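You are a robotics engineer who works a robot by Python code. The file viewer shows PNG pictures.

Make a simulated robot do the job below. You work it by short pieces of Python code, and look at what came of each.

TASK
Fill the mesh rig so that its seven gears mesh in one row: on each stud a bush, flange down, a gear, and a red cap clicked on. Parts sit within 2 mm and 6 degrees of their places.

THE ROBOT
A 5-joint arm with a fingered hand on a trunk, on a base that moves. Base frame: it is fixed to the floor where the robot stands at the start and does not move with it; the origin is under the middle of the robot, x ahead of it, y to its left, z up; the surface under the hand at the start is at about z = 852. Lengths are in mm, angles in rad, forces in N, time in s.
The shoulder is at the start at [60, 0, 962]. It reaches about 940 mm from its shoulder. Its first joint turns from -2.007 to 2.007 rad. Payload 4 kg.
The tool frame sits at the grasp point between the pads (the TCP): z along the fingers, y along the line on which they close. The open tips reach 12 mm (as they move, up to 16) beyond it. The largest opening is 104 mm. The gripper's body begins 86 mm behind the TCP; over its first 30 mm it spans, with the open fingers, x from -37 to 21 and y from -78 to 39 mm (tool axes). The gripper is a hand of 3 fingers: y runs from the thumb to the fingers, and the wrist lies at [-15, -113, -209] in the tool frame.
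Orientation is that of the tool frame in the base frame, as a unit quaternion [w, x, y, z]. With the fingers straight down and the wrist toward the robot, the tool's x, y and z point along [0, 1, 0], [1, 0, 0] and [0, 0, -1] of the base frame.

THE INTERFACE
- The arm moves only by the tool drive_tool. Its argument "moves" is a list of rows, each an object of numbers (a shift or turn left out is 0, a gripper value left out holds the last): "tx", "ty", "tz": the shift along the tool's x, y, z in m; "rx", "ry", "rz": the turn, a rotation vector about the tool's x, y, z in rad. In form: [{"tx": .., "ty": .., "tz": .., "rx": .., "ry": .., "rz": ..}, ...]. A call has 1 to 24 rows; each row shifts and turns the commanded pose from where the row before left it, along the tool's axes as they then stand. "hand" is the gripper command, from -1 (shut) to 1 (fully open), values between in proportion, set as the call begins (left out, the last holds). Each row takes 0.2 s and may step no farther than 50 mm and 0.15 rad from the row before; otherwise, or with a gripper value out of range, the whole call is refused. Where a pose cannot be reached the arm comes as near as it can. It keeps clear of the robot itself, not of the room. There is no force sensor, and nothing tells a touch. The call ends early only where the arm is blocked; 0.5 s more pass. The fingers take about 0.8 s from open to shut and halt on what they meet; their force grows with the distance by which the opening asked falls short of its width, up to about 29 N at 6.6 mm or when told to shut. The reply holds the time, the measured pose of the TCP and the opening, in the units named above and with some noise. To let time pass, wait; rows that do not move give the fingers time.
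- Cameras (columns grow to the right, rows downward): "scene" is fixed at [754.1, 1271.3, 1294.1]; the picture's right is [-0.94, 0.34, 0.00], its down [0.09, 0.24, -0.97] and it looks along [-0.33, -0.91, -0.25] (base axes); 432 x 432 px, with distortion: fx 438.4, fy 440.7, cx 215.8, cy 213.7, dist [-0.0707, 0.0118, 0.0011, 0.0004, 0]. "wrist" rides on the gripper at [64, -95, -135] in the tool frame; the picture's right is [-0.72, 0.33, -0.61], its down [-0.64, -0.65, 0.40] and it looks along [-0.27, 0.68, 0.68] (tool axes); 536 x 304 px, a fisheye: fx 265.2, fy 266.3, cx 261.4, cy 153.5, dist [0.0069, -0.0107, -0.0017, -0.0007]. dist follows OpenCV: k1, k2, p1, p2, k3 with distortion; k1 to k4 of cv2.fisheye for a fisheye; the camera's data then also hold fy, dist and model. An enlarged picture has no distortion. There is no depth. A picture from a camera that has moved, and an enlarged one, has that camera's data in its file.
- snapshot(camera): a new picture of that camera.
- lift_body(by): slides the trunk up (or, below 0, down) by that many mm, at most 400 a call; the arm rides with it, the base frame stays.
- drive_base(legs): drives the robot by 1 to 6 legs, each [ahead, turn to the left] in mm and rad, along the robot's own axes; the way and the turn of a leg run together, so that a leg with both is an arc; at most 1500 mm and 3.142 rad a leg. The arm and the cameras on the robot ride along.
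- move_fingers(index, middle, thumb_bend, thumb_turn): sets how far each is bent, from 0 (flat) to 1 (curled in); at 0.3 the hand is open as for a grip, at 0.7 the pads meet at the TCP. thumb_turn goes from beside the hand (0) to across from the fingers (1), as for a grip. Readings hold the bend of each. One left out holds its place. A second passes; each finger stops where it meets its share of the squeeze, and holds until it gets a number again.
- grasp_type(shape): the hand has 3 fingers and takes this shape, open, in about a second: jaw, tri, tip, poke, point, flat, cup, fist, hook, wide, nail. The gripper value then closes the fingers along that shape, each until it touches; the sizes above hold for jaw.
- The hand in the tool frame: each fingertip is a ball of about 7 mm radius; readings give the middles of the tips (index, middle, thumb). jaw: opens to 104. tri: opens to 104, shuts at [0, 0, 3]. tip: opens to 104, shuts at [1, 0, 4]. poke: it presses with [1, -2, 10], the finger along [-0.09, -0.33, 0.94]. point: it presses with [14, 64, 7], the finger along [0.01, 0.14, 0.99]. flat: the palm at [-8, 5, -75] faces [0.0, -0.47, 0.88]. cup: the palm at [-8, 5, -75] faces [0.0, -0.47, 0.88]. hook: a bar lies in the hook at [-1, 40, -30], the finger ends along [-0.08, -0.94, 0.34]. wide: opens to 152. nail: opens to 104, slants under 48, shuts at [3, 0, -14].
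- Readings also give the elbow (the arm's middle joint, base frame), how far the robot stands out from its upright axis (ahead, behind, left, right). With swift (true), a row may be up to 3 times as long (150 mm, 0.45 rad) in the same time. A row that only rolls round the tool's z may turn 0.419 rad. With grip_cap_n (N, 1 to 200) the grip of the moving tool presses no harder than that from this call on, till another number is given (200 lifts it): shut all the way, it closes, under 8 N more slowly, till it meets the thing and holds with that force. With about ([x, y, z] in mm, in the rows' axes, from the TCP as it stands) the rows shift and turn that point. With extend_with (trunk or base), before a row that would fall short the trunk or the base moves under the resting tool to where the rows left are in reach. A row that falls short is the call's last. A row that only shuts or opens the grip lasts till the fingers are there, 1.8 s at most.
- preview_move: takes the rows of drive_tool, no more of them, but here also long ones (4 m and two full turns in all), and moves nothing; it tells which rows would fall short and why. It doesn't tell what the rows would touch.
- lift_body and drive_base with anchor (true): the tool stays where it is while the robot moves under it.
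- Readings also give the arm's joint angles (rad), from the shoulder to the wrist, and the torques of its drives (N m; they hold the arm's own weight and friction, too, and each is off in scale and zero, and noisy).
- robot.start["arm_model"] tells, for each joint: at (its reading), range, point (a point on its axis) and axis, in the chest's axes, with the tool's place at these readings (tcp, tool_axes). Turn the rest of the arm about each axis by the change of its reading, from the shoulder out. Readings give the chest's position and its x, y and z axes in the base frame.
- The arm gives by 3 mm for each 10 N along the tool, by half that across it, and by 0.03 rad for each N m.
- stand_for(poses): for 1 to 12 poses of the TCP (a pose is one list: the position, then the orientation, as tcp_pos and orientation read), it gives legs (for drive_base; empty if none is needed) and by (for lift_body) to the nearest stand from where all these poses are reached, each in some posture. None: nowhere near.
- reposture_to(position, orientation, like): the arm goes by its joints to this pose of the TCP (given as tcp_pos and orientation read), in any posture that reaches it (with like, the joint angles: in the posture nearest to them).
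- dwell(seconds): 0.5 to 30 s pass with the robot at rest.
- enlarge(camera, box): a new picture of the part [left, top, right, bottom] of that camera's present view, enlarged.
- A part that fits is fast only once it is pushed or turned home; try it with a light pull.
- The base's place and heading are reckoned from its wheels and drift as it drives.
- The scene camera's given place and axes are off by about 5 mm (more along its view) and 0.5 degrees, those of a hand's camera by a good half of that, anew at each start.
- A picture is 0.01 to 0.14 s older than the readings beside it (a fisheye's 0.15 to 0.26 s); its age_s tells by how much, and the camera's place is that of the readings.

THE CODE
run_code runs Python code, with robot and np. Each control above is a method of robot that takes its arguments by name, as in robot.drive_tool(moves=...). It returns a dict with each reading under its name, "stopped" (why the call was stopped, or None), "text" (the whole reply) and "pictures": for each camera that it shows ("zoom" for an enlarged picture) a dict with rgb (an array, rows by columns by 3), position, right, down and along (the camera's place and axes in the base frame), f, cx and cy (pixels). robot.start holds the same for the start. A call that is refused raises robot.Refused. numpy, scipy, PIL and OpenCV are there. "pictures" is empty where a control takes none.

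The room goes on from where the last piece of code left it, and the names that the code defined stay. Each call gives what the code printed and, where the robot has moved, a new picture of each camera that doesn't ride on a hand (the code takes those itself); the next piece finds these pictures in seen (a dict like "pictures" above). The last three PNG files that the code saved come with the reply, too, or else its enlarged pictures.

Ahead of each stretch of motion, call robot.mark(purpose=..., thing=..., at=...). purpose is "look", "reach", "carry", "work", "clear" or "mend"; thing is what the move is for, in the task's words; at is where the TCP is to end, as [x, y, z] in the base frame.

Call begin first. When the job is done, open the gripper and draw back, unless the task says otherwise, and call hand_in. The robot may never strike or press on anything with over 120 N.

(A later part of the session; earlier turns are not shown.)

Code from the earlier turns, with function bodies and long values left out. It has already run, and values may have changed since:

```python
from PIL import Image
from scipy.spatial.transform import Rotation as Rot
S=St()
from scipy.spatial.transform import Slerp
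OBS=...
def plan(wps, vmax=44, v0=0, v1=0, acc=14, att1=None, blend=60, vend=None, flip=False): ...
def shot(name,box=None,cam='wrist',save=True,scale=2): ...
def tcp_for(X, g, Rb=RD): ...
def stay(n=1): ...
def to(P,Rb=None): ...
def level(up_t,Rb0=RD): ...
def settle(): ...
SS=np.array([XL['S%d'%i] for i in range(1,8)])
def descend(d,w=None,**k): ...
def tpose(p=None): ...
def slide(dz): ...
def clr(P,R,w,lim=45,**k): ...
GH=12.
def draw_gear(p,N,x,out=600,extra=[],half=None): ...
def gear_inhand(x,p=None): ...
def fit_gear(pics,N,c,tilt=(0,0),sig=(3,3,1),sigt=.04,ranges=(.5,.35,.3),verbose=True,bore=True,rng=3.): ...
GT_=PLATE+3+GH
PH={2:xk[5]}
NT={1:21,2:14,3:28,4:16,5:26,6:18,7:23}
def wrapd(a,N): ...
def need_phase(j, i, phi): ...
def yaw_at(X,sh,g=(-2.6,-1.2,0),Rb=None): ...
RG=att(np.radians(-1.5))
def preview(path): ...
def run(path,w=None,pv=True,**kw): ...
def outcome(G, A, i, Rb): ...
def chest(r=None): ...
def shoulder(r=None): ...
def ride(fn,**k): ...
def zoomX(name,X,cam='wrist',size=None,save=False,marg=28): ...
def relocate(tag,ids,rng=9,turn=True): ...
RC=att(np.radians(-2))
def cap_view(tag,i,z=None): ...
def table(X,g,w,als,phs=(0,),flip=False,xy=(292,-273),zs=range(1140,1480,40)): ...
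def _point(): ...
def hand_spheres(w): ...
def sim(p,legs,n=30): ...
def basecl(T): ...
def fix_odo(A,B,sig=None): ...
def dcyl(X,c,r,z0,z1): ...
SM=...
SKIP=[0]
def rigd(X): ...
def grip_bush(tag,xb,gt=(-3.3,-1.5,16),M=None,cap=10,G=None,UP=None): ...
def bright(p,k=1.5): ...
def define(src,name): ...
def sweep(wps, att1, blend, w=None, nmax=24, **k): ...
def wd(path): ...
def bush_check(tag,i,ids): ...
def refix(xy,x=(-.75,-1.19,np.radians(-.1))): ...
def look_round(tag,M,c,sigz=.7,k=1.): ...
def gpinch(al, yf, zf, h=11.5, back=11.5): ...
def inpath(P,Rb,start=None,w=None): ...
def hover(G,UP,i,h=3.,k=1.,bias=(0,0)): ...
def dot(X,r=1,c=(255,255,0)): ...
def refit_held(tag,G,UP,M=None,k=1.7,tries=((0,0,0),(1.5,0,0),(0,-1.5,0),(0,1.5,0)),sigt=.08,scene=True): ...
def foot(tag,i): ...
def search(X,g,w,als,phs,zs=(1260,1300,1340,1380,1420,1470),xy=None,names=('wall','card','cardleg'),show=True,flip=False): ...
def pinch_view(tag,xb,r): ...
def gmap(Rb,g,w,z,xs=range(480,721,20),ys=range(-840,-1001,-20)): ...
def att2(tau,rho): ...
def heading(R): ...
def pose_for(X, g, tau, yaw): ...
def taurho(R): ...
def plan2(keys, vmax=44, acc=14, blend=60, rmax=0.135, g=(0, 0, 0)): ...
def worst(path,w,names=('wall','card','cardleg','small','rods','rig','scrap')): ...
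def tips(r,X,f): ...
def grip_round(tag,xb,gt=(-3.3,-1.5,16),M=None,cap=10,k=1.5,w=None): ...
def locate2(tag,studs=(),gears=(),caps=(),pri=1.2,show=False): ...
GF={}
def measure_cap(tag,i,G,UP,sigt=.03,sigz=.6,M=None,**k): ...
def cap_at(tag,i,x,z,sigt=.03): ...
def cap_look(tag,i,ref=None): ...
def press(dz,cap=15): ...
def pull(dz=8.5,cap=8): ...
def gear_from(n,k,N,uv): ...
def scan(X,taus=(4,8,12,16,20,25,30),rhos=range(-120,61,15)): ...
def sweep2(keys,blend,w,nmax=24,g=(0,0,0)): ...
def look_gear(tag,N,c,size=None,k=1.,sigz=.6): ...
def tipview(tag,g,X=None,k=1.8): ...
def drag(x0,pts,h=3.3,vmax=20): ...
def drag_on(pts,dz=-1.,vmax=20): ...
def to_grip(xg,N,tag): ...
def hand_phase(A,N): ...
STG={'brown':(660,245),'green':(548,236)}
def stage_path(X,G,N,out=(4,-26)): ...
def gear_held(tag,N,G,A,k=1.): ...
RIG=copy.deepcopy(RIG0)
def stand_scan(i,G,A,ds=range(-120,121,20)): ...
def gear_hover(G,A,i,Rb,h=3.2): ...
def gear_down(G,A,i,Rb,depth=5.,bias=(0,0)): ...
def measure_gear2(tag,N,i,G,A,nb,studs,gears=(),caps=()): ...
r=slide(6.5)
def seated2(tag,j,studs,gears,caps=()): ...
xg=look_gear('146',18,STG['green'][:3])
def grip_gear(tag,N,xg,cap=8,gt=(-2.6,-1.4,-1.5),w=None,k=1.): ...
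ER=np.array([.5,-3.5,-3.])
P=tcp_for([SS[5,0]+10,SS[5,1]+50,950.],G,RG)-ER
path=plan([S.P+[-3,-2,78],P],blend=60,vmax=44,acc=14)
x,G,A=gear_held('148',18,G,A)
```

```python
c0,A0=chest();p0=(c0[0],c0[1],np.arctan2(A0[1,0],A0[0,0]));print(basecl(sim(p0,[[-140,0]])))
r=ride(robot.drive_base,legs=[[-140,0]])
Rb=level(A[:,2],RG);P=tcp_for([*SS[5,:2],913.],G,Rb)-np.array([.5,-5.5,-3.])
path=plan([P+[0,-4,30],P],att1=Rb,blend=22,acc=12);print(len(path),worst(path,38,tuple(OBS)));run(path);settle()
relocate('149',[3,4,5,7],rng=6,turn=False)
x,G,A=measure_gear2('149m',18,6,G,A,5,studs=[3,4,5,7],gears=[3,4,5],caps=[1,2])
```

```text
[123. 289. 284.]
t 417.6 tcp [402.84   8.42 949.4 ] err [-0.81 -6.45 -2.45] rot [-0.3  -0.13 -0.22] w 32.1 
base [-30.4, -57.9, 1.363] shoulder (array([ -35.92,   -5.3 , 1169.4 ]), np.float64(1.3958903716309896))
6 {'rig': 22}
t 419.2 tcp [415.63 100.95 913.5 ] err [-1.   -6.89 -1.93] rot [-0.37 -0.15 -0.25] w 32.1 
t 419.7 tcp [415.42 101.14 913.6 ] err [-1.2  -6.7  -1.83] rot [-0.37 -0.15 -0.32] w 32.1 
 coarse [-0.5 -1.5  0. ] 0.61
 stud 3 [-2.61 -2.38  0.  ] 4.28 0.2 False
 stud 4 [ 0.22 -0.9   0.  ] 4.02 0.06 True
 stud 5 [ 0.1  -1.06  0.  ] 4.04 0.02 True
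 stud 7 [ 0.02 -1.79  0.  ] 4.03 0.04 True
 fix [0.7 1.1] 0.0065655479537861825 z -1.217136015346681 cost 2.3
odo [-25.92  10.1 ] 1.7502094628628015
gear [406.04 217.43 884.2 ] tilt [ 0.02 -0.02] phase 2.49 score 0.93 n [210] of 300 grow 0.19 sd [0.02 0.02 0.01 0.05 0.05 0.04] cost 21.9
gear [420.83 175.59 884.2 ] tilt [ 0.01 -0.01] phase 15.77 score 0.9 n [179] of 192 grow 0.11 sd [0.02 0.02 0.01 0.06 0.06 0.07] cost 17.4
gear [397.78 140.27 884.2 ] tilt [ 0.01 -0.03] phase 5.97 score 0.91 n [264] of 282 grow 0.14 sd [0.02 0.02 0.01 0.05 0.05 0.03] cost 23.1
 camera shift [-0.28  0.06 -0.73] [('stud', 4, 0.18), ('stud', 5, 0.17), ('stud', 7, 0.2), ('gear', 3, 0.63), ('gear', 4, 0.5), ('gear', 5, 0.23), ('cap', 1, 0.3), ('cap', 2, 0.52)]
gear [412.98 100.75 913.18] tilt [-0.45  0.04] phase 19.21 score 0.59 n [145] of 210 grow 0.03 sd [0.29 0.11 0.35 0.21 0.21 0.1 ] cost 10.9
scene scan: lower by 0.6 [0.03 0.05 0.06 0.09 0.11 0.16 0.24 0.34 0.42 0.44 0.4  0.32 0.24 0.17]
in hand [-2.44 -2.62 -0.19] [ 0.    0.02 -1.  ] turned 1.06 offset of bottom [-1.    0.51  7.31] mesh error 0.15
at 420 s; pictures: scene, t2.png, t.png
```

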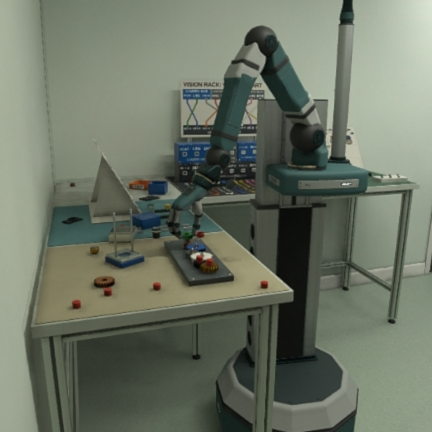

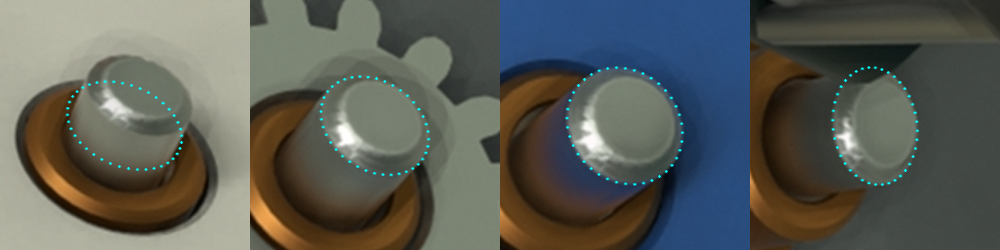

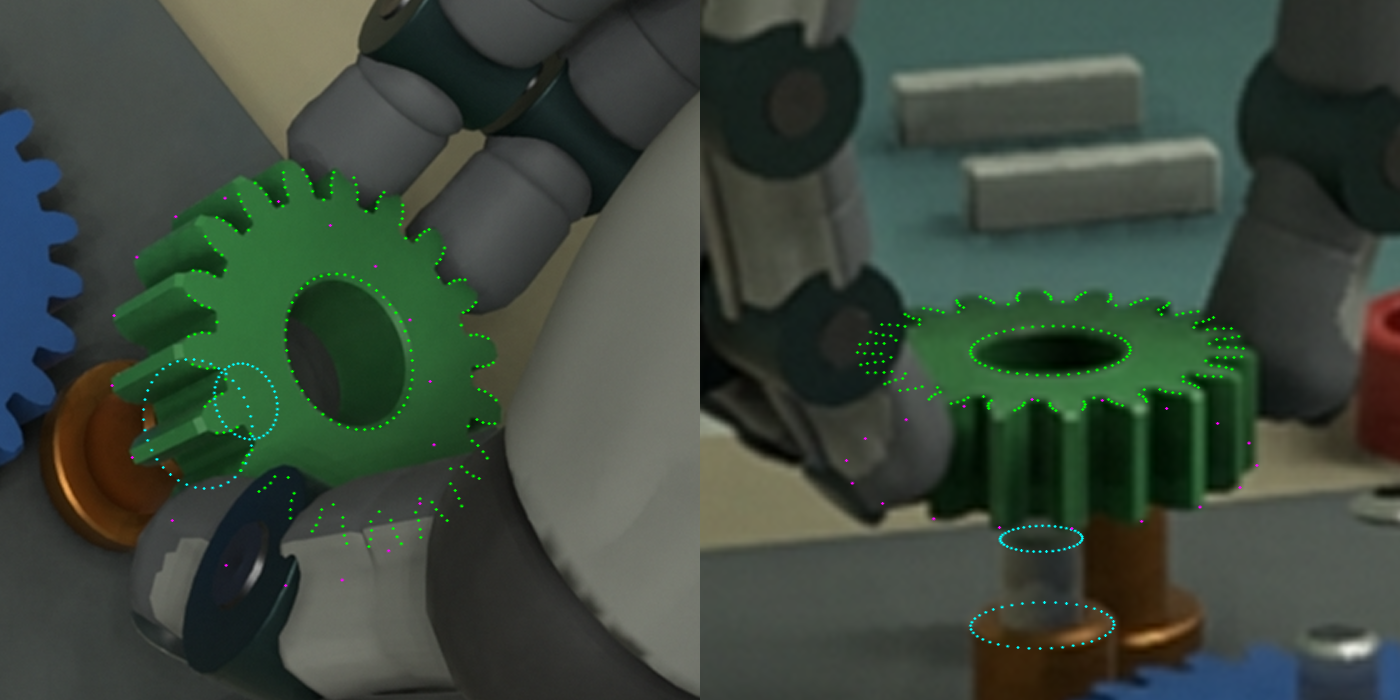

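```python
def gear_hover(G,A,i,Rb,h=3.2,bias=(0,0)):
    Pn,t,a=outcome(G,A,i,Rb);P0=S.P.copy();d=Pn+[*bias,h]-P0;sl=Slerp([0,1],Rot.from_matrix([S.Rb,Rb]))
    path=to(P0+d*[.6,.6,.15],sl(.6).as_matrix())+to(P0+d*[1,1,.45],Rb)+to(P0+d*[1,1,.85],Rb)+to(P0+d,Rb);run(path);return settle()
gear_hover(G,A,6,S.Rb,h=3.8,bias=(-.6,-.5))
x,G,A=measure_gear2('150',18,6,G,A,5,studs=[4,5,7],gears=[4,5],caps=[1,2])
```

```text
t 420.9 tcp [417.16 101.17 902.1 ] err [-0.58 -6.75 -1.85] rot [-0.37 -0.15 -0.17] w 32.1 
t 421.4 tcp [417.16 101.17 902.1 ] err [-0.58 -6.75 -1.85] rot [-0.37 -0.15 -0.17] w 32.1 
gear [420.37 175.61 884.2 ] tilt [0. 0.] phase 15.85 score 0.88 n [183] of 192 grow 0.04 sd [0.02 0.02 0.01 0.06 0.05 0.07] cost 11.2
gear [397.67 140.64 884.2 ] tilt [0.01 0.01] phase 6.06 score 0.9 n [270] of 282 grow 0.03 sd [0.02 0.02 0.01 0.05 0.05 0.03] cost 11.7
 camera shift [-1.15 -0.37  0.8 ] [('stud', 4, 0.09), ('stud', 5, 0.02), ('stud', 7, 0.01), ('gear', 4, 0.42), ('gear', 5, 0.13), ('cap', 1, 0.23), ('cap', 2, 0.05)]
gear [415.04 100.04 901.  ] tilt [-0.69 -0.23] phase 19.25 score 0.6 n [147] of 210 grow 0.04 sd [0.29 0.11 0.34 0.2  0.21 0.09] cost 11.1
scene scan: lower by 0.0 [0.12 0.12 0.14 0.2  0.26 0.35 0.42 0.43 0.4  0.34 0.25 0.17 0.12 0.1 ]
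in hand [-2.28 -2.83 -0.53] [ 0.    0.02 -1.  ] turned 0.01 offset of bottom [ 0.62 -0.05 -4.27] mesh error 0.33
at 421 s; pictures: scene, t.png
```

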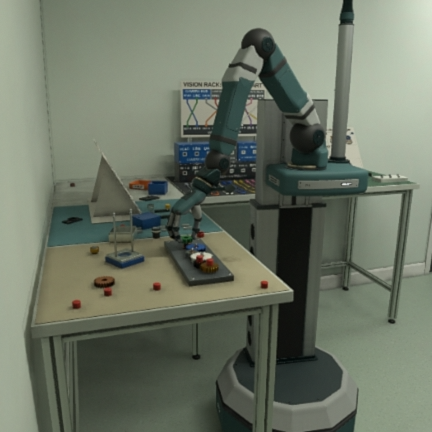

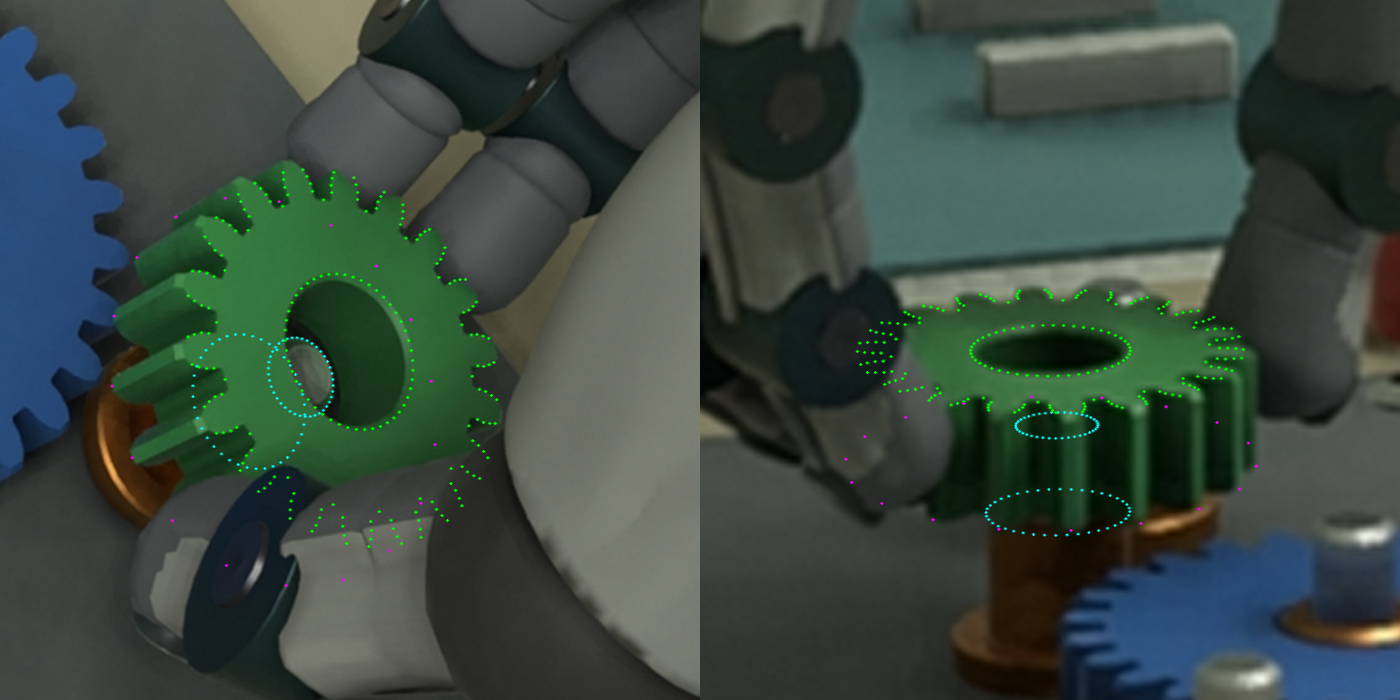

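```python
import inspect
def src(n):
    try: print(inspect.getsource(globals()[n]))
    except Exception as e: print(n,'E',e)
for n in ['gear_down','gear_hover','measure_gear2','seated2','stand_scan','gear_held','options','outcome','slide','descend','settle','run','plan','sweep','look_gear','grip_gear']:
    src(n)
```

```text
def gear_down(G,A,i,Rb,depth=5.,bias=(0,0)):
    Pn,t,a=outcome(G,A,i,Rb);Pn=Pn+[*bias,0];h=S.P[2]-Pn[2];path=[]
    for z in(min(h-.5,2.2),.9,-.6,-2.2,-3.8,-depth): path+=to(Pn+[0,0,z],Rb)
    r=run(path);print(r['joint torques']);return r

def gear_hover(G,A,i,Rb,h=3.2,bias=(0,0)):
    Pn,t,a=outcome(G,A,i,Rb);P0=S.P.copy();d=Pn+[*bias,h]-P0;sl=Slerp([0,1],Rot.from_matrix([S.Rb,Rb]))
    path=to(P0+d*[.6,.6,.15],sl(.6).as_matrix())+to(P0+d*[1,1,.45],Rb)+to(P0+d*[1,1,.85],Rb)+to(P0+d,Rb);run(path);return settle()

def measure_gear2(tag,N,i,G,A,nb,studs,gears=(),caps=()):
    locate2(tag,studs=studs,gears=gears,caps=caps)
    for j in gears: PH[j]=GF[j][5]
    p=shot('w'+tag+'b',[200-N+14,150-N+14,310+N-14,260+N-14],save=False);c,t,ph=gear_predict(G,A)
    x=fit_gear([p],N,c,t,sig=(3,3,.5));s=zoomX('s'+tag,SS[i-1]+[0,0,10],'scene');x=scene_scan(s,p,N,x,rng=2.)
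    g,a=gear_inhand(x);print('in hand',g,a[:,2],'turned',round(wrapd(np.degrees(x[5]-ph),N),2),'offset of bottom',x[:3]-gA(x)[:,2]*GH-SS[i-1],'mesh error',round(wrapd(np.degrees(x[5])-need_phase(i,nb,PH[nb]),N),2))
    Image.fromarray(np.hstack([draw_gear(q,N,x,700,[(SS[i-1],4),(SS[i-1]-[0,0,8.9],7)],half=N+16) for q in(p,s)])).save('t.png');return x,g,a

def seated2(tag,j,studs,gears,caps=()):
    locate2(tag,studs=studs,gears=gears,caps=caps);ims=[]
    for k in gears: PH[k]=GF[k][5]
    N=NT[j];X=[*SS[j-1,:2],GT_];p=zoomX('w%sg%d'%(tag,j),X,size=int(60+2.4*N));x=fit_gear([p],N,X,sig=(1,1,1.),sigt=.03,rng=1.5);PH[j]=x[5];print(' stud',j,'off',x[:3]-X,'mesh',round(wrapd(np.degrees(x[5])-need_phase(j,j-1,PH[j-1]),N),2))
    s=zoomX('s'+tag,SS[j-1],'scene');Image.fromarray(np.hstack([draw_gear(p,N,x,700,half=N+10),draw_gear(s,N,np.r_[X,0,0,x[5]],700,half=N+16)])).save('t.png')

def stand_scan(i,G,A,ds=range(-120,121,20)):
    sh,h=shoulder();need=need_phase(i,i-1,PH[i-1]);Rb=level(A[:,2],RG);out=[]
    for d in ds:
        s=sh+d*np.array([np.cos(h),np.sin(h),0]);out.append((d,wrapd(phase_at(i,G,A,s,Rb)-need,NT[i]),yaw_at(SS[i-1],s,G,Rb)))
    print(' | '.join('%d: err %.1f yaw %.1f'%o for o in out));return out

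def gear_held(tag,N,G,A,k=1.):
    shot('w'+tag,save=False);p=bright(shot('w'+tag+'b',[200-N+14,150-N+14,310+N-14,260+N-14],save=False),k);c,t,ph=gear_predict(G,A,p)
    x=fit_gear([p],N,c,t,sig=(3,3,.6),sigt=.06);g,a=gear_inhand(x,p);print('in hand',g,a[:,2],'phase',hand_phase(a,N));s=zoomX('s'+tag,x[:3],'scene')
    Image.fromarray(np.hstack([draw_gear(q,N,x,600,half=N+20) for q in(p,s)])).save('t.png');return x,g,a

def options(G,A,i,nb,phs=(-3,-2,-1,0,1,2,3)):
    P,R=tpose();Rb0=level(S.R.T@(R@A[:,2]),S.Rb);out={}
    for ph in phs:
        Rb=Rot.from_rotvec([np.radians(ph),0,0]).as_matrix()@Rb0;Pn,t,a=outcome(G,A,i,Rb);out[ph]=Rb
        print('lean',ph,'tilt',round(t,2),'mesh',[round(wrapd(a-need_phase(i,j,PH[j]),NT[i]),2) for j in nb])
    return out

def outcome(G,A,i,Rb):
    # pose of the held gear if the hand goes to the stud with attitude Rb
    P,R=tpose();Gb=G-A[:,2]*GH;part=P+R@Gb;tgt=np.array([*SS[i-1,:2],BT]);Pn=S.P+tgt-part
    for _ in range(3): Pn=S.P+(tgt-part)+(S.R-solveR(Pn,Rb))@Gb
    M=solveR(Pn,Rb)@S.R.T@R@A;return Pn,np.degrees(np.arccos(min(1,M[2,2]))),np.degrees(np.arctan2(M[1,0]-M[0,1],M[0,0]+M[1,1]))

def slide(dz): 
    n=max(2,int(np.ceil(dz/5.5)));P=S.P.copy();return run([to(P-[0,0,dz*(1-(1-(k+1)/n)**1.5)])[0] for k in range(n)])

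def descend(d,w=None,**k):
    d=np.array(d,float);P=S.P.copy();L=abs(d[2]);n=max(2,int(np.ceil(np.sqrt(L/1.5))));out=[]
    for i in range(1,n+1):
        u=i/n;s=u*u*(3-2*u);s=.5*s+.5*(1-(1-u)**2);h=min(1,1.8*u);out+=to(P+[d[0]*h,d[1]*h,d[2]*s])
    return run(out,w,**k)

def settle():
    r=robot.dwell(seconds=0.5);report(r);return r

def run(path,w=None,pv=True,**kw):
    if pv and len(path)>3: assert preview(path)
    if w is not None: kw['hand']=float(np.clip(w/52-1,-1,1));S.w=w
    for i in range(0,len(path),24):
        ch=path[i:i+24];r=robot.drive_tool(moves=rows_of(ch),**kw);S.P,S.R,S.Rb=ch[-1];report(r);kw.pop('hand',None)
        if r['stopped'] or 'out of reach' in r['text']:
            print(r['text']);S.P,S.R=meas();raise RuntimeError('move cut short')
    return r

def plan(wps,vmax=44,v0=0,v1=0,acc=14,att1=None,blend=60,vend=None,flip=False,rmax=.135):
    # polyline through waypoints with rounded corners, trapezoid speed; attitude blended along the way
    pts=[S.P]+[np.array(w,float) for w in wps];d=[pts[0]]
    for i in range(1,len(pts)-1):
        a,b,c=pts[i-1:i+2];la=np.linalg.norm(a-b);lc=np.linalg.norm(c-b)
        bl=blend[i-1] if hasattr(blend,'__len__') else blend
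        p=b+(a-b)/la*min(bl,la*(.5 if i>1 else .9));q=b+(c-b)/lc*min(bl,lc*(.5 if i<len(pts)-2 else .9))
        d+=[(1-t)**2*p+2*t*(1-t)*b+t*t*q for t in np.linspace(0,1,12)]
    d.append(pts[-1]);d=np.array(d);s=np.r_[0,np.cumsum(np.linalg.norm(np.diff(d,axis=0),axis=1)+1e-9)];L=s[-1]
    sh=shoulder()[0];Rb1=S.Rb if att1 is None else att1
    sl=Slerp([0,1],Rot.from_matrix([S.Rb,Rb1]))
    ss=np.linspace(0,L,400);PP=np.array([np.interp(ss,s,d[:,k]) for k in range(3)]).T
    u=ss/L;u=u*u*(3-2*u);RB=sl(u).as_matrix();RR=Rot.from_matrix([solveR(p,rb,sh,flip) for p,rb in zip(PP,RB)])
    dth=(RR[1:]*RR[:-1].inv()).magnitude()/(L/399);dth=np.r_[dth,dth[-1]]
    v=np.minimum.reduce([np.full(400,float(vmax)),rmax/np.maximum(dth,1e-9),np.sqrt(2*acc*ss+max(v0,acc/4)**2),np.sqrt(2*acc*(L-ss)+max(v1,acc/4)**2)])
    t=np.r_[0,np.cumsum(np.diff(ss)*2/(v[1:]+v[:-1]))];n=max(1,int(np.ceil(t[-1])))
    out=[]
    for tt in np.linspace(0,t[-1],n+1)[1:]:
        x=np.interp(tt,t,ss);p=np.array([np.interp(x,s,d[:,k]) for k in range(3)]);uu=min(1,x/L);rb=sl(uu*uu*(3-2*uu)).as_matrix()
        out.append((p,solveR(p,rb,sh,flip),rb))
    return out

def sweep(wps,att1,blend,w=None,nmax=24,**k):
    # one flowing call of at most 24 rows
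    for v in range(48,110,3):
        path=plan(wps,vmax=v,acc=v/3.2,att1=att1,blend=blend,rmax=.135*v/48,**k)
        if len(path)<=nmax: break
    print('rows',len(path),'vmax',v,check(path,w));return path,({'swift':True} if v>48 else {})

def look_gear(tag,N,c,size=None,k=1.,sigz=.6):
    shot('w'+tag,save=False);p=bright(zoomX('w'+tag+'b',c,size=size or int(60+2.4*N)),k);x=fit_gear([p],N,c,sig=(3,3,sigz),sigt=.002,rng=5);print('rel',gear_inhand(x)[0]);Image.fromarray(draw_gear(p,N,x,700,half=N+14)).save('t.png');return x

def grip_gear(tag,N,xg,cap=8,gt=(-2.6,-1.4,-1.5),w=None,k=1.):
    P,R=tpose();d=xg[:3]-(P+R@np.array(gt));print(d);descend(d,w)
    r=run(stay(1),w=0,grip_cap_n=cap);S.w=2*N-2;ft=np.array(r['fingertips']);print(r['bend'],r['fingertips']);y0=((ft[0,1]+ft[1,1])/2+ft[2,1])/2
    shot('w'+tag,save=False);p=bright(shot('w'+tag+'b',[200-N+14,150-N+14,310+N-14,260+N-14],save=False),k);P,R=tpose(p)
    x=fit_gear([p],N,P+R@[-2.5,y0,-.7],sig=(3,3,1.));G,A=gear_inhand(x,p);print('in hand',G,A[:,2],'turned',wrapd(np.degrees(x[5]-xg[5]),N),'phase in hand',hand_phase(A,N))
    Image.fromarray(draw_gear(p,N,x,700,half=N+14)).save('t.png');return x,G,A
at 421 s; pictures: none, as the robot has not moved
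```

```python
gear_down(G,A,6,S.Rb,bias=(.2,0)); settle()
x,g,a=measure_gear2('151',18,6,G,A,5,studs=[4,5,7],gears=[4,5],caps=[1,2])
print(G,g, x[2]-GH)
```

```text
t 422.9 tcp [418.26 101.2  891.8 ] err [ 0.95 -6.76 -3.44] rot [-0.37 -0.15 -0.18] w 32.1 
[0.19, -15.41, 0.13, -2.23, 0.17, -0.67, 0.17]
t 423.4 tcp [418.26 101.2  891.9 ] err [ 0.95 -6.76 -3.34] rot [-0.37 -0.15 -0.18] w 32.1 
gear [421.04 175.39 884.2 ] tilt [ 0.   -0.01] phase 15.79 score 0.88 n [183] of 192 grow 0.06 sd [0.02 0.02 0.01 0.05 0.05 0.07] cost 12.1
gear [398.18 140.4  884.2 ] tilt [ 0.02 -0.02] phase 6.0 score 0.9 n [270] of 282 grow 0.05 sd [0.02 0.02 0.01 0.05 0.05 0.03] cost 12.9
 camera shift [-1.33 -0.02  0.34] [('stud', 4, 0.12), ('stud', 5, 0.1), ('stud', 7, 0.12), ('gear', 4, 0.5), ('gear', 5, 0.25), ('cap', 1, 0.34), ('cap', 2, 0.56)]
gear [414.88 100.04 892.19] tilt [-0.73 -0.17] phase 19.2 score 0.62 n [151] of 210 grow 0.04 sd [0.28 0.11 0.34 0.2  0.2  0.09] cost 10.4
scene scan: lower by 0.2 [0.04 0.05 0.04 0.07 0.12 0.17 0.28 0.33 0.33 0.28 0.21 0.12 0.03 0.02]
in hand [-2.29 -2.83 -0.54] [ 0.    0.02 -1.  ] turned 0.02 offset of bottom [  0.62  -0.12 -13.28] mesh error 0.18
[-2.28 -2.83 -0.53] [-2.29 -2.83 -0.54] 879.9864968024813
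at 423 s; pictures: scene, t.png
```

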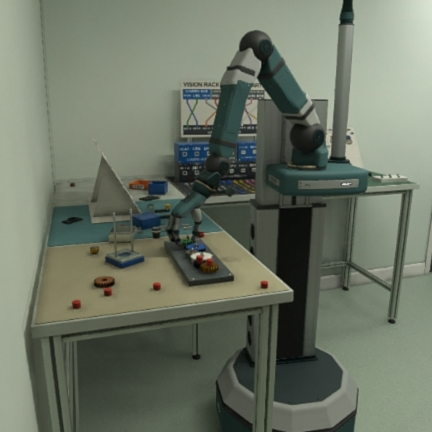

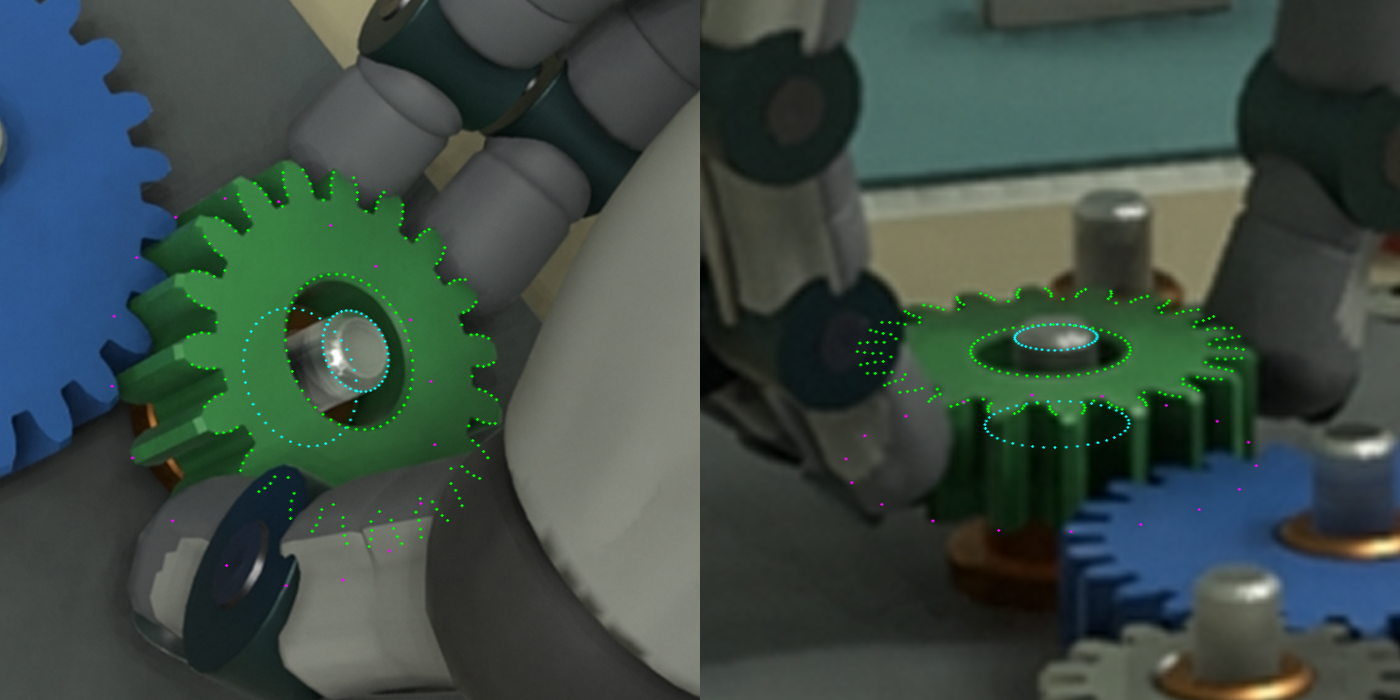

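```python
slide(6.4)
robot.mark(purpose='clear',thing='green gear',at=[float(v) for v in S.P])
run(stay(1),w=50); RIG[6].add('g'); SKIP[0]=0; settle()
seated2('152',6,[4,5,7],[4,5],[1,2]); print(np.degrees(PH[6]))
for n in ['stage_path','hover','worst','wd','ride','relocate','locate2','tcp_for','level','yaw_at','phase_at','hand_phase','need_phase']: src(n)
print(RG,RC,STG,SM)
```

```text
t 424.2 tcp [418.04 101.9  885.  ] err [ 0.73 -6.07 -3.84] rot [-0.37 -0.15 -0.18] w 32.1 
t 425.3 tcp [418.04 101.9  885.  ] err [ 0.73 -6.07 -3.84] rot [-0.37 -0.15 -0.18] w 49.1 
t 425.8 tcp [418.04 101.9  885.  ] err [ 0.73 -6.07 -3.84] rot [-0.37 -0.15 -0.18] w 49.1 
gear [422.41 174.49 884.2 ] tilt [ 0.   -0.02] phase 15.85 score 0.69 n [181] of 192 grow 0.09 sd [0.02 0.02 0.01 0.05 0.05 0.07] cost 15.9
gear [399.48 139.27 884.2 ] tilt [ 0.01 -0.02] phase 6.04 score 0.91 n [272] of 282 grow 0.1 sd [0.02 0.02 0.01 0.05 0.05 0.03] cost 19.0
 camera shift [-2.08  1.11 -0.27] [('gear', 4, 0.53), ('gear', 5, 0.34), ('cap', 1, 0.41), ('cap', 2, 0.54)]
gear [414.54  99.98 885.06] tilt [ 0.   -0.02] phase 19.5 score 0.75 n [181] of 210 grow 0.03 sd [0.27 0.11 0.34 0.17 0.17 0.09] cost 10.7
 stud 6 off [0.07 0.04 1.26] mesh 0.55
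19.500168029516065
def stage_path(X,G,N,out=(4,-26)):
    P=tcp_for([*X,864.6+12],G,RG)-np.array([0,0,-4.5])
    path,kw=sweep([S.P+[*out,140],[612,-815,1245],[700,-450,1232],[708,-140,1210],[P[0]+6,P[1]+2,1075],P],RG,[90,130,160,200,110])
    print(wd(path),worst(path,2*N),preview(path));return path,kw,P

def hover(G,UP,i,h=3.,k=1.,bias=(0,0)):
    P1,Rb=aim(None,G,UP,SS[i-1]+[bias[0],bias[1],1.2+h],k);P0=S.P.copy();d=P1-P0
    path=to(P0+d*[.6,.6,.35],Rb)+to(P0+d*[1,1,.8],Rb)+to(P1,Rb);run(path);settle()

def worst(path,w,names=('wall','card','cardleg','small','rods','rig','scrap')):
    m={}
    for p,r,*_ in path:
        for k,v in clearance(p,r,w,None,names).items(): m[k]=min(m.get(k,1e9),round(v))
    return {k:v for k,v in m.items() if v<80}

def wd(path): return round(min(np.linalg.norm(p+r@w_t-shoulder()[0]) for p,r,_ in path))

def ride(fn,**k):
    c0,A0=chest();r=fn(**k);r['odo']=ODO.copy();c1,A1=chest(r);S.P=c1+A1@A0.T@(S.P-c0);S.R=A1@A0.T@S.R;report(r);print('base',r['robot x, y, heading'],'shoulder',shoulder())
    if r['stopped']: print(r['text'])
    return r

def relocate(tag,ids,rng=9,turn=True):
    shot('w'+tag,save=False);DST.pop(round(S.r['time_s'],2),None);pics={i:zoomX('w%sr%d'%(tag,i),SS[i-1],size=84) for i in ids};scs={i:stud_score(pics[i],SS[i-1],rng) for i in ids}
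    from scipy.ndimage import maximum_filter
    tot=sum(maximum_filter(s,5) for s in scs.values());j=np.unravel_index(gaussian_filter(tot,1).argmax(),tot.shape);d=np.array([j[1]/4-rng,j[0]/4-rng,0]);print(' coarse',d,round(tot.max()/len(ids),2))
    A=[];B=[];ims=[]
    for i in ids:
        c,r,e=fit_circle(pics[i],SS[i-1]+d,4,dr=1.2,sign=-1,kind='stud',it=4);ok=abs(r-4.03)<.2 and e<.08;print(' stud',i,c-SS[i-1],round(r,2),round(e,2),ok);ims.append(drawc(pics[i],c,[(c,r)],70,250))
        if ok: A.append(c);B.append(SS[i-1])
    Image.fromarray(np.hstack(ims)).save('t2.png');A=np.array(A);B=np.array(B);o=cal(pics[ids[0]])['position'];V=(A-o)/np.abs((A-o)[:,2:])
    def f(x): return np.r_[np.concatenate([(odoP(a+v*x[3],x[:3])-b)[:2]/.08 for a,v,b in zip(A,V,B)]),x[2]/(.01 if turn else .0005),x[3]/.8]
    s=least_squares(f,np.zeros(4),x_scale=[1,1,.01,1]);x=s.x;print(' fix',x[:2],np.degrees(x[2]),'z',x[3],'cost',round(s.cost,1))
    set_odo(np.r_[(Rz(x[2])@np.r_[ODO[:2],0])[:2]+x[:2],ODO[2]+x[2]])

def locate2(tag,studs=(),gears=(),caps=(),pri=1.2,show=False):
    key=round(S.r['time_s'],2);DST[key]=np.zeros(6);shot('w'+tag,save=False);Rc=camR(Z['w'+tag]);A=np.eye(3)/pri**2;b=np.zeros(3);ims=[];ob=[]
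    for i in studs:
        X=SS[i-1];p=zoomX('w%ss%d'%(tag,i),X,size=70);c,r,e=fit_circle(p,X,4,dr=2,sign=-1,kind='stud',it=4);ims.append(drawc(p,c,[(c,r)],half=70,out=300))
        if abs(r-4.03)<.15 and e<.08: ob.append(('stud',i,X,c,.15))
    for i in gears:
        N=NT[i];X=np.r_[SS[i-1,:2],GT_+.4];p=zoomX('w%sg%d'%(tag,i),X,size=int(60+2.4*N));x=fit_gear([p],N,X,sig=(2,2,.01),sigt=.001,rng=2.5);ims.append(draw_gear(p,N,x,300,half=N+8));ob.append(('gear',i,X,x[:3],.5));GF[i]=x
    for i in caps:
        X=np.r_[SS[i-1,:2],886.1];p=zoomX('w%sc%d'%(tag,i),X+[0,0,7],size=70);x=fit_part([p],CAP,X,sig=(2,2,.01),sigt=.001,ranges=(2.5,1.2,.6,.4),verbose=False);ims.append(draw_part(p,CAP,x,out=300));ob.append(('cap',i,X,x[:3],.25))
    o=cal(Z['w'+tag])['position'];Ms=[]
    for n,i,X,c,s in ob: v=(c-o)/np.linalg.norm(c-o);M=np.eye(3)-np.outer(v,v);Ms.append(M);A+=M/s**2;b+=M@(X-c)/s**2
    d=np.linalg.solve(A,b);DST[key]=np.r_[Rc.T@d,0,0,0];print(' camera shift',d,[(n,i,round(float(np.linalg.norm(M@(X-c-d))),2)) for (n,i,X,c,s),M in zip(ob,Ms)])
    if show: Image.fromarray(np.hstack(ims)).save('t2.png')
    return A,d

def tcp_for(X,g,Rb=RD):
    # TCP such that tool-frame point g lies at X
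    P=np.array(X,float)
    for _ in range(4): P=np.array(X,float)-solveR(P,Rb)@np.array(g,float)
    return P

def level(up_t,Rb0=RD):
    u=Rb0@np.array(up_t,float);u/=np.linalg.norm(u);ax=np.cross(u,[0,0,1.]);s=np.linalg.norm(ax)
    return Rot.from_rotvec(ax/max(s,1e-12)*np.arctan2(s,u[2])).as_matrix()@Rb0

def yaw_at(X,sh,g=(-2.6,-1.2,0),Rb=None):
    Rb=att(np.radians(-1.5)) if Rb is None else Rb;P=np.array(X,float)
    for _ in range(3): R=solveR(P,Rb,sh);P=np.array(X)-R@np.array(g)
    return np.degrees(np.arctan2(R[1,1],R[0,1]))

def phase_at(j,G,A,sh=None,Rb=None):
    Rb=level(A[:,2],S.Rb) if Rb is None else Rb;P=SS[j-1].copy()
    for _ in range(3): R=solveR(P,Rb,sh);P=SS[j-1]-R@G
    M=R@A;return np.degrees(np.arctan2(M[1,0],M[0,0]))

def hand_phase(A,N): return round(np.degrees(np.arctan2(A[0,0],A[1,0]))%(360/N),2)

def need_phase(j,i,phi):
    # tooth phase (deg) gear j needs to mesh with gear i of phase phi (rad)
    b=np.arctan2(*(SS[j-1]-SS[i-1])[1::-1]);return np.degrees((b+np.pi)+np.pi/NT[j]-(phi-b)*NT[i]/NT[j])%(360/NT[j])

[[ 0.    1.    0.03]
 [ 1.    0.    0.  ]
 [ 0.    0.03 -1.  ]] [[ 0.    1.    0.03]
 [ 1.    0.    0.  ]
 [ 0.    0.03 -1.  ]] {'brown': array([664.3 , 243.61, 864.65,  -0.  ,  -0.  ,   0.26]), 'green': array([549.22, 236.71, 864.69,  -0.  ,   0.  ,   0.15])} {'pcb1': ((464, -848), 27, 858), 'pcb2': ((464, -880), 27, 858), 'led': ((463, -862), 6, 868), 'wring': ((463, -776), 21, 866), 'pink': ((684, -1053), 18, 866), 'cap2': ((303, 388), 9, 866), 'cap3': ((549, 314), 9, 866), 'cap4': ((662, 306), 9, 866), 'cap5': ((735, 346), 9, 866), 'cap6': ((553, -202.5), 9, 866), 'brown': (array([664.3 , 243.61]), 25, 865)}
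at 426 s; pictures: scene, t.png
```

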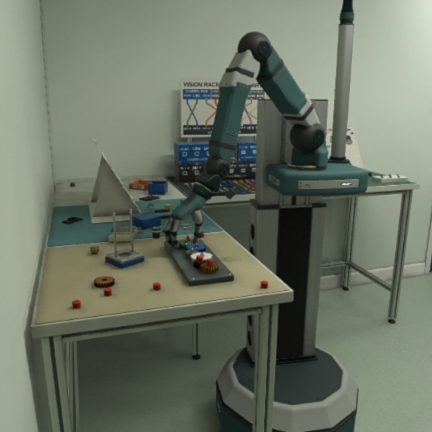

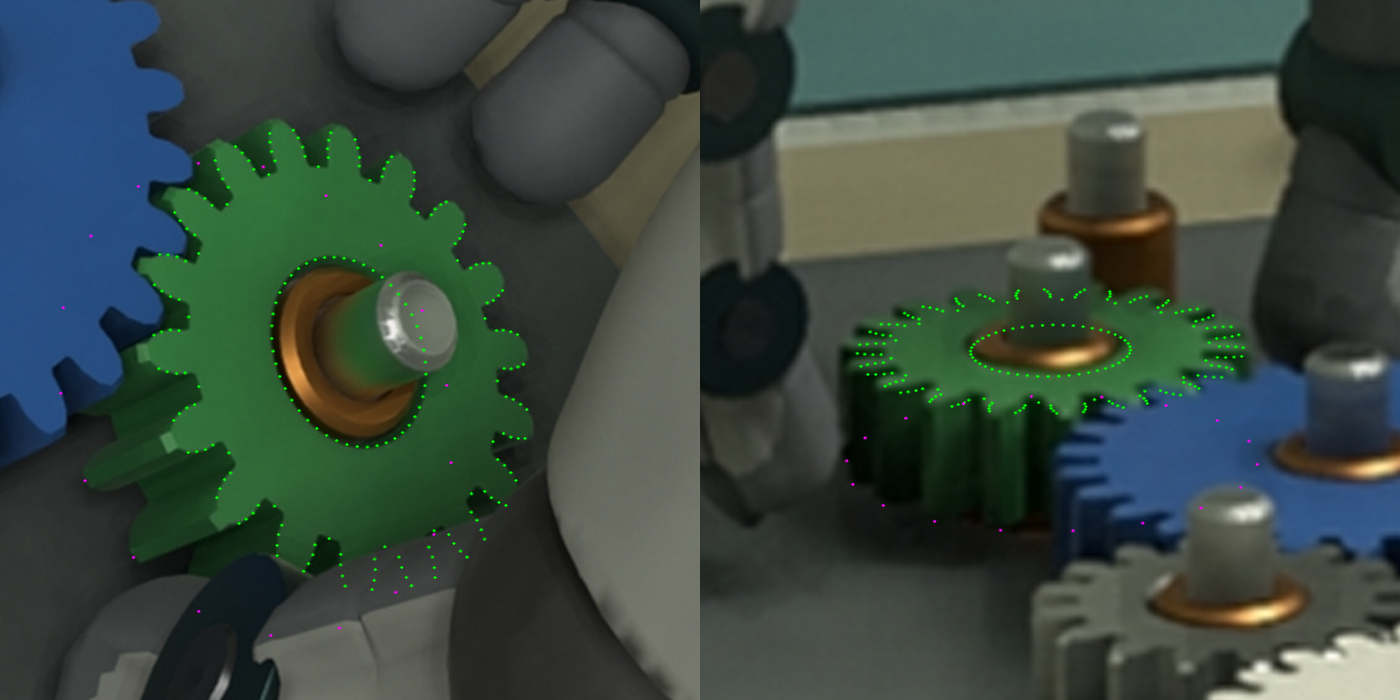

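```python
c=STG['brown'][:3].copy(); smb=SM.pop('brown')
Ph=tcp_for(c+[0,0,26],(-2.4,-2,-1.7),RG)-np.array([1.5,-5,-4])
path=plan([S.P+[0,0,62],[520,205,955],Ph+[-8,-4,40],Ph],att1=RG,blend=[40,80,30],vmax=48,acc=15)
print(len(path),Ph,wd(path),worst(path[:4],50,tuple(OBS)),worst(path[4:],64,tuple(OBS)),preview(path))
sh=shoulder();print(sh)
need=need_phase(7,6,PH[6]);print('need',need)
y0=yaw_at(c,sh[0],Rb=RG);print('yaw at mat',y0,'phase on mat',np.degrees(STG['brown'][5]))
for d in range(0,200,20):
    s=sh[0]+d*np.array([np.cos(sh[1]),np.sin(sh[1]),0]);y=yaw_at(SS[6],s,Rb=RG);print(d,round(y,1),round(wrapd(np.degrees(STG['brown'][5])+y-y0-need,23),1))
```

```text
11 [663.98 251.54 893.  ] 352 {'rods': 67, 'rig': 7} {'rods': 69, 'jig': 79, 'rig': 59, 'small': 42} True
(array([ -35.1 ,   -4.05, 1169.4 ]), np.float64(1.396004962059981))
need 15.451282992562069
yaw at mat 18.53493191633435 phase on mat 14.801443875206802
0 7.1 3.6
20 4.6 1.1
40 2.0 -1.5
60 -0.7 -4.2
80 -3.4 -6.9
100 -6.1 6.0
120 -8.8 3.3
140 -11.6 0.5
160 -14.4 -2.3
180 -17.1 -5.0
at 426 s; pictures: scene
```

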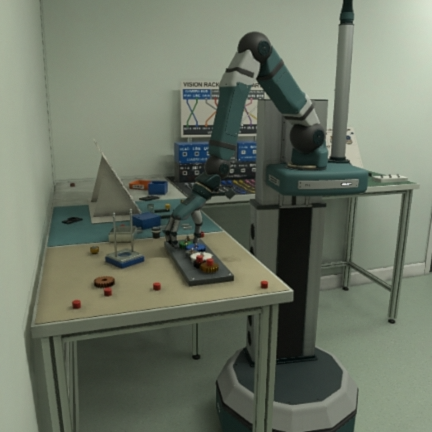

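```python
robot.mark(purpose='reach',thing='brown gear',at=[664.,250.,868.])
print(worst(path[:4],62,tuple(OBS)))
run(path); settle()
xg=look_gear('153',23,c)
```

```text
{'rods': 67, 'jig': 78, 'rig': 11}
t 428.4 tcp [664.89 244.8  889.7 ] err [ 0.91 -6.73 -3.3 ] rot [-0.41  0.11 -0.09] w 49.1 
t 428.9 tcp [664.89 244.7  889.8 ] err [ 0.92 -6.83 -3.2 ] rot [-0.32  0.05 -0.09] w 49.1 
gear [664.66 243.7  864.66] tilt [0. 0.] phase 14.75 score 0.66 n [195] of 255 grow 0.03 sd [0.22 0.05 0.3  0.09 0.09 0.05] cost 14.4
rel [-0.62 -0.76 24.46]
at 429 s; pictures: scene, t.png
```

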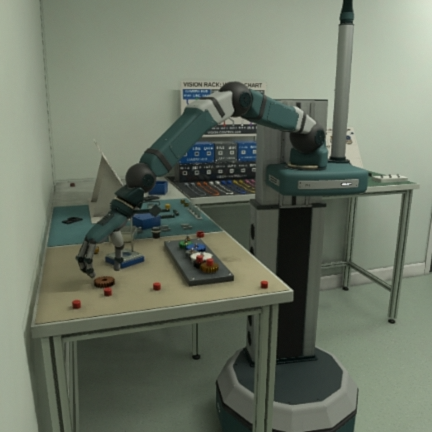

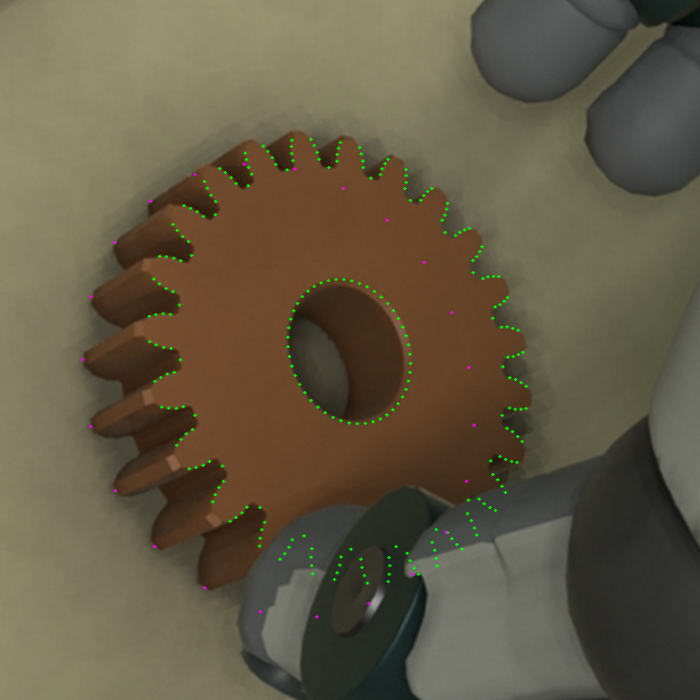

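```python
x,G,A=grip_gear('154',23,xg,gt=(-2.4,-2,-1.7),w=64)
```

```text
[  1.27   2.17 -26.13]
t 430.2 tcp [666.83 246.86 865.4 ] err [ 1.58 -6.85 -1.46] rot [-0.13 -0.08 -0.22] w 62.9 
t 431.5 tcp [665.67 245.43 864.3 ] err [ 0.43 -8.28 -2.56] rot [-0.25  0.14 -0.06] w 42.9 
[0.55, 0.55, 0.52, 1.0] [[6.0, 27.1, 4.3], [-10.8, 27.4, 3.9], [0.4, -31.7, 3.4]]
gear [663.33 243.72 863.64] tilt [-0.15 -0.06] phase 15.49 score 0.6 n [177] of 255 grow 0.0 sd [0.29 0.07 0.34 0.16 0.17 0.07] cost 13.9
in hand [-2.46 -4.26 -0.61] [ 0.    0.02 -1.  ] turned 0.7428894694564745 phase in hand 12.33
at 431 s; pictures: scene, t.png
```

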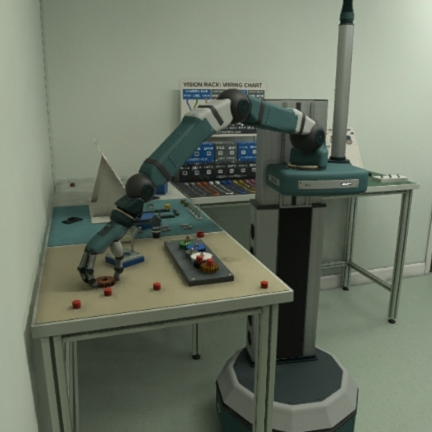

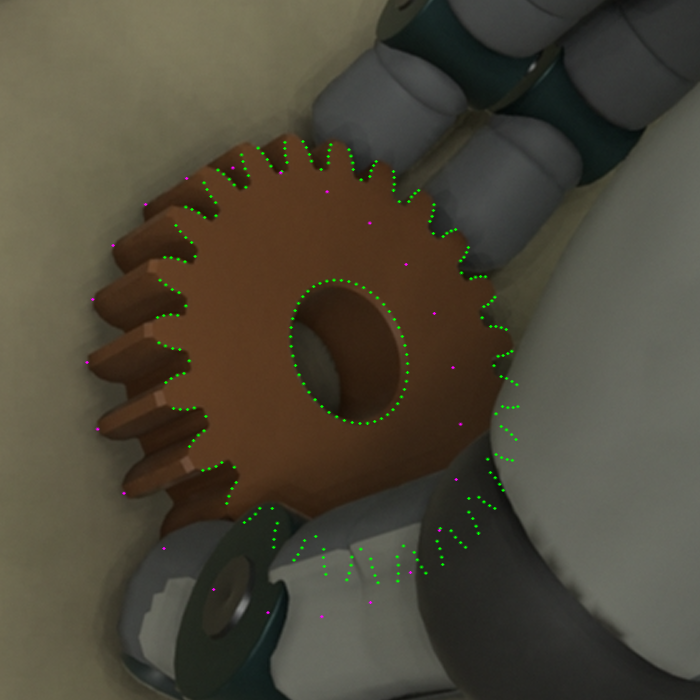

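```python
Rb=level(A[:,2],RG)
u=np.array([np.cos(sh[1]),np.sin(sh[1]),0])
Pp=np.array([*SS[6,:2],945.])-130*u+[3,5,0]
path=plan([S.P+[-3,0,60],[470,215,955],[410,40,950],Pp],att1=Rb,blend=[40,110,80],vmax=48,acc=15)
print(len(path),Pp,wd(path),worst(path[2:],44,tuple(OBS)),preview(path))
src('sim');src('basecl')
print(S.r['robot x, y, heading'])
```

```text
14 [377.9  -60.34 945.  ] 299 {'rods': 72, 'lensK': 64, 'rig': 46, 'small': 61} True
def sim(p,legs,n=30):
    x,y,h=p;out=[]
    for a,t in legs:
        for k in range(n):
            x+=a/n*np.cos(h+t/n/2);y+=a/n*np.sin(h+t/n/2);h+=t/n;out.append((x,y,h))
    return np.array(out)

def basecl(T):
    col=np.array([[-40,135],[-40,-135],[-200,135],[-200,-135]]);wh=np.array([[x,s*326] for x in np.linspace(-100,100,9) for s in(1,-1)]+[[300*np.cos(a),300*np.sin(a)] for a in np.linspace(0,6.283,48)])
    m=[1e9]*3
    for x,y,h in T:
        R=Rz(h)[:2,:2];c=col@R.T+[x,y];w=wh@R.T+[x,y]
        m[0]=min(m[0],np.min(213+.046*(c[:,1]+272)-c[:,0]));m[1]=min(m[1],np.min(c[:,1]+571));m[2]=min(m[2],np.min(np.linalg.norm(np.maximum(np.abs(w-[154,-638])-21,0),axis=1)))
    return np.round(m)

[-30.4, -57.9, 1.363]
at 431 s; pictures: scene
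```

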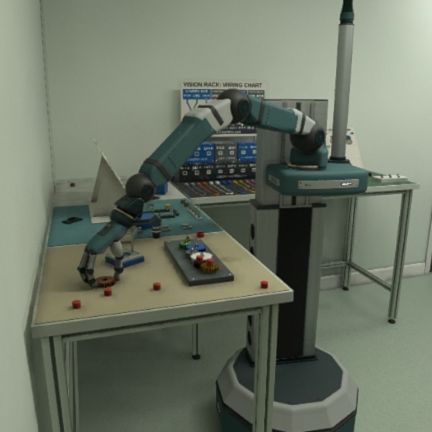

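```python
robot.mark(purpose='carry',thing='brown gear',at=[397.5,62.7,885.])
run(path); settle()
x,G,A=gear_held('155',23,G,A,k=1.3)
o=stand_scan(7,G,A,ds=range(0,181,10))
```

```text
t 434.9 tcp [378.04 -65.7  945.9 ] err [ 0.14 -5.36  0.9 ] rot [-0.31 -0.2  -0.33] w 40.6 
t 435.4 tcp [378.05 -66.1  945.9 ] err [ 0.15 -5.76  0.9 ] rot [-0.31 -0.2  -0.33] w 40.6 
gear [376.34 -71.43 944.62] tilt [ 0.63 -0.5 ] phase 14.99 score 0.54 n [160] of 255 grow 0.01 sd [0.23 0.21 0.34 0.16 0.18 0.08] cost 16.1
in hand [-4.   -3.15 -0.82] [-0.02  0.02 -1.  ] phase 9.5
0: err 2.8 yaw 8.8 | 10: err 1.6 yaw 7.5 | 20: err 0.3 yaw 6.3 | 30: err -1.0 yaw 5.0 | 40: err -2.3 yaw 3.7 | 50: err -3.6 yaw 2.4 | 60: err -4.9 yaw 1.0 | 70: err -6.3 yaw -0.3 | 80: err -7.6 yaw -1.7 | 90: err 6.7 yaw -3.0 | 100: err 5.3 yaw -4.4 | 110: err 3.9 yaw -5.8 | 120: err 2.5 yaw -7.2 | 130: err 1.1 yaw -8.5 | 140: err -0.2 yaw -9.9 | 150: err -1.6 yaw -11.3 | 160: err -3.0 yaw -12.7 | 170: err -4.4 yaw -14.1 | 180: err -5.7 yaw -15.4
at 435 s; pictures: scene, t.png
```

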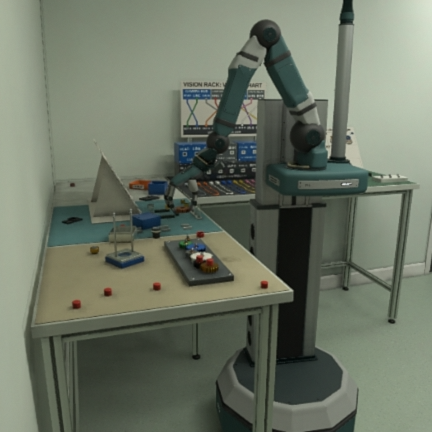

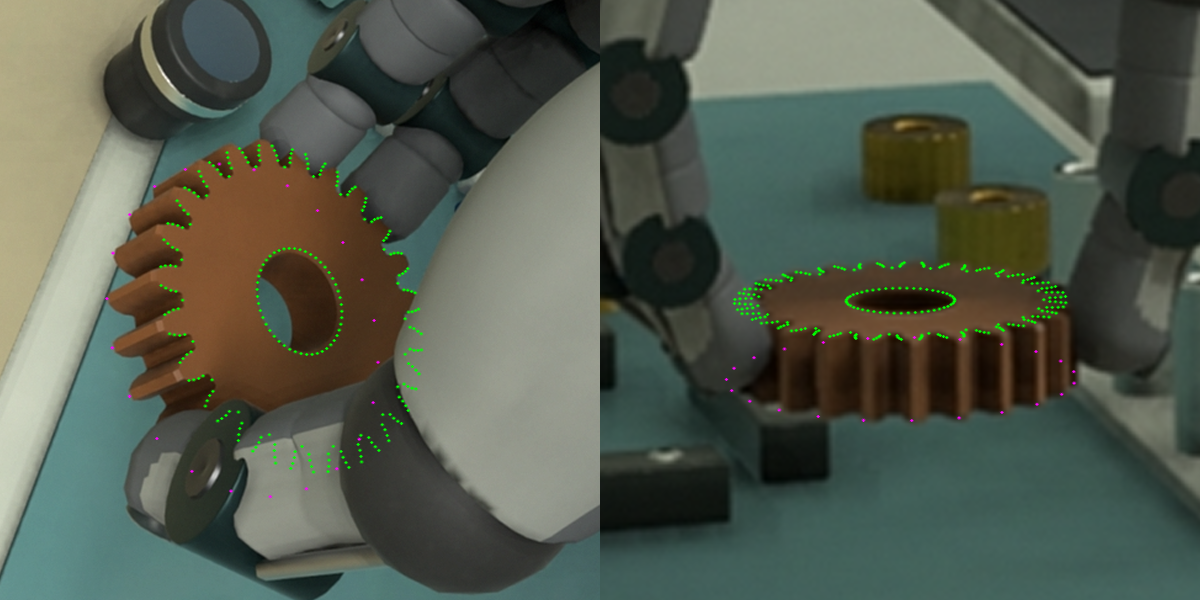

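```python
r=ride(robot.drive_base,legs=[[132,0]])
Rb=level(A[:,2],RG)
Ph=tcp_for([*SS[6,:2],914.],G,Rb)-np.array([0.3,-5.5,-1.5])
print(S.P,Ph)
path=plan([Ph],att1=Rb,vmax=20,acc=8);print(len(path),worst(path,44,tuple(OBS)))
run(path);settle()
relocate('156',[4,5,6],rng=7,turn=False)
```

```text
t 437.2 tcp [401.52  66.28 946.5 ] err [-0.1 -4.8  0.8] rot [-0.39 -0.12 -0.31] w 41.4 
base [3.4, 72.4, 1.364] shoulder (array([ -11.52,  126.36, 1170.1 ]), np.float64(1.398456467066701))
[401.62  71.08 945.7 ] [400.95  71.62 914.67]
4 {'rig': 22}
t 438.3 tcp [401.54  65.58 913.3 ] err [ 0.59 -6.04 -1.37] rot [-0.31  0.02 -0.48] w 41.4 
t 438.8 tcp [401.34  65.77 913.3 ] err [ 0.38 -5.85 -1.37] rot [-0.31  0.02 -0.48] w 41.4 
 coarse [0.75 0.   0.  ] 0.75
 stud 4 [ 0.84 -0.1   0.  ] 3.97 0.06 True
 stud 5 [0.98 0.04 0.  ] 4.0 0.02 True
 stud 6 [ 0.93 -0.08  0.  ] 4.02 0.02 True
 fix [-0.98  0.05] -0.0031830780115571834 z 0.09049157310574782 cost 1.5
odo [-26.89  10.16] 1.7470263848512444
at 439 s; pictures: scene, t2.png
```

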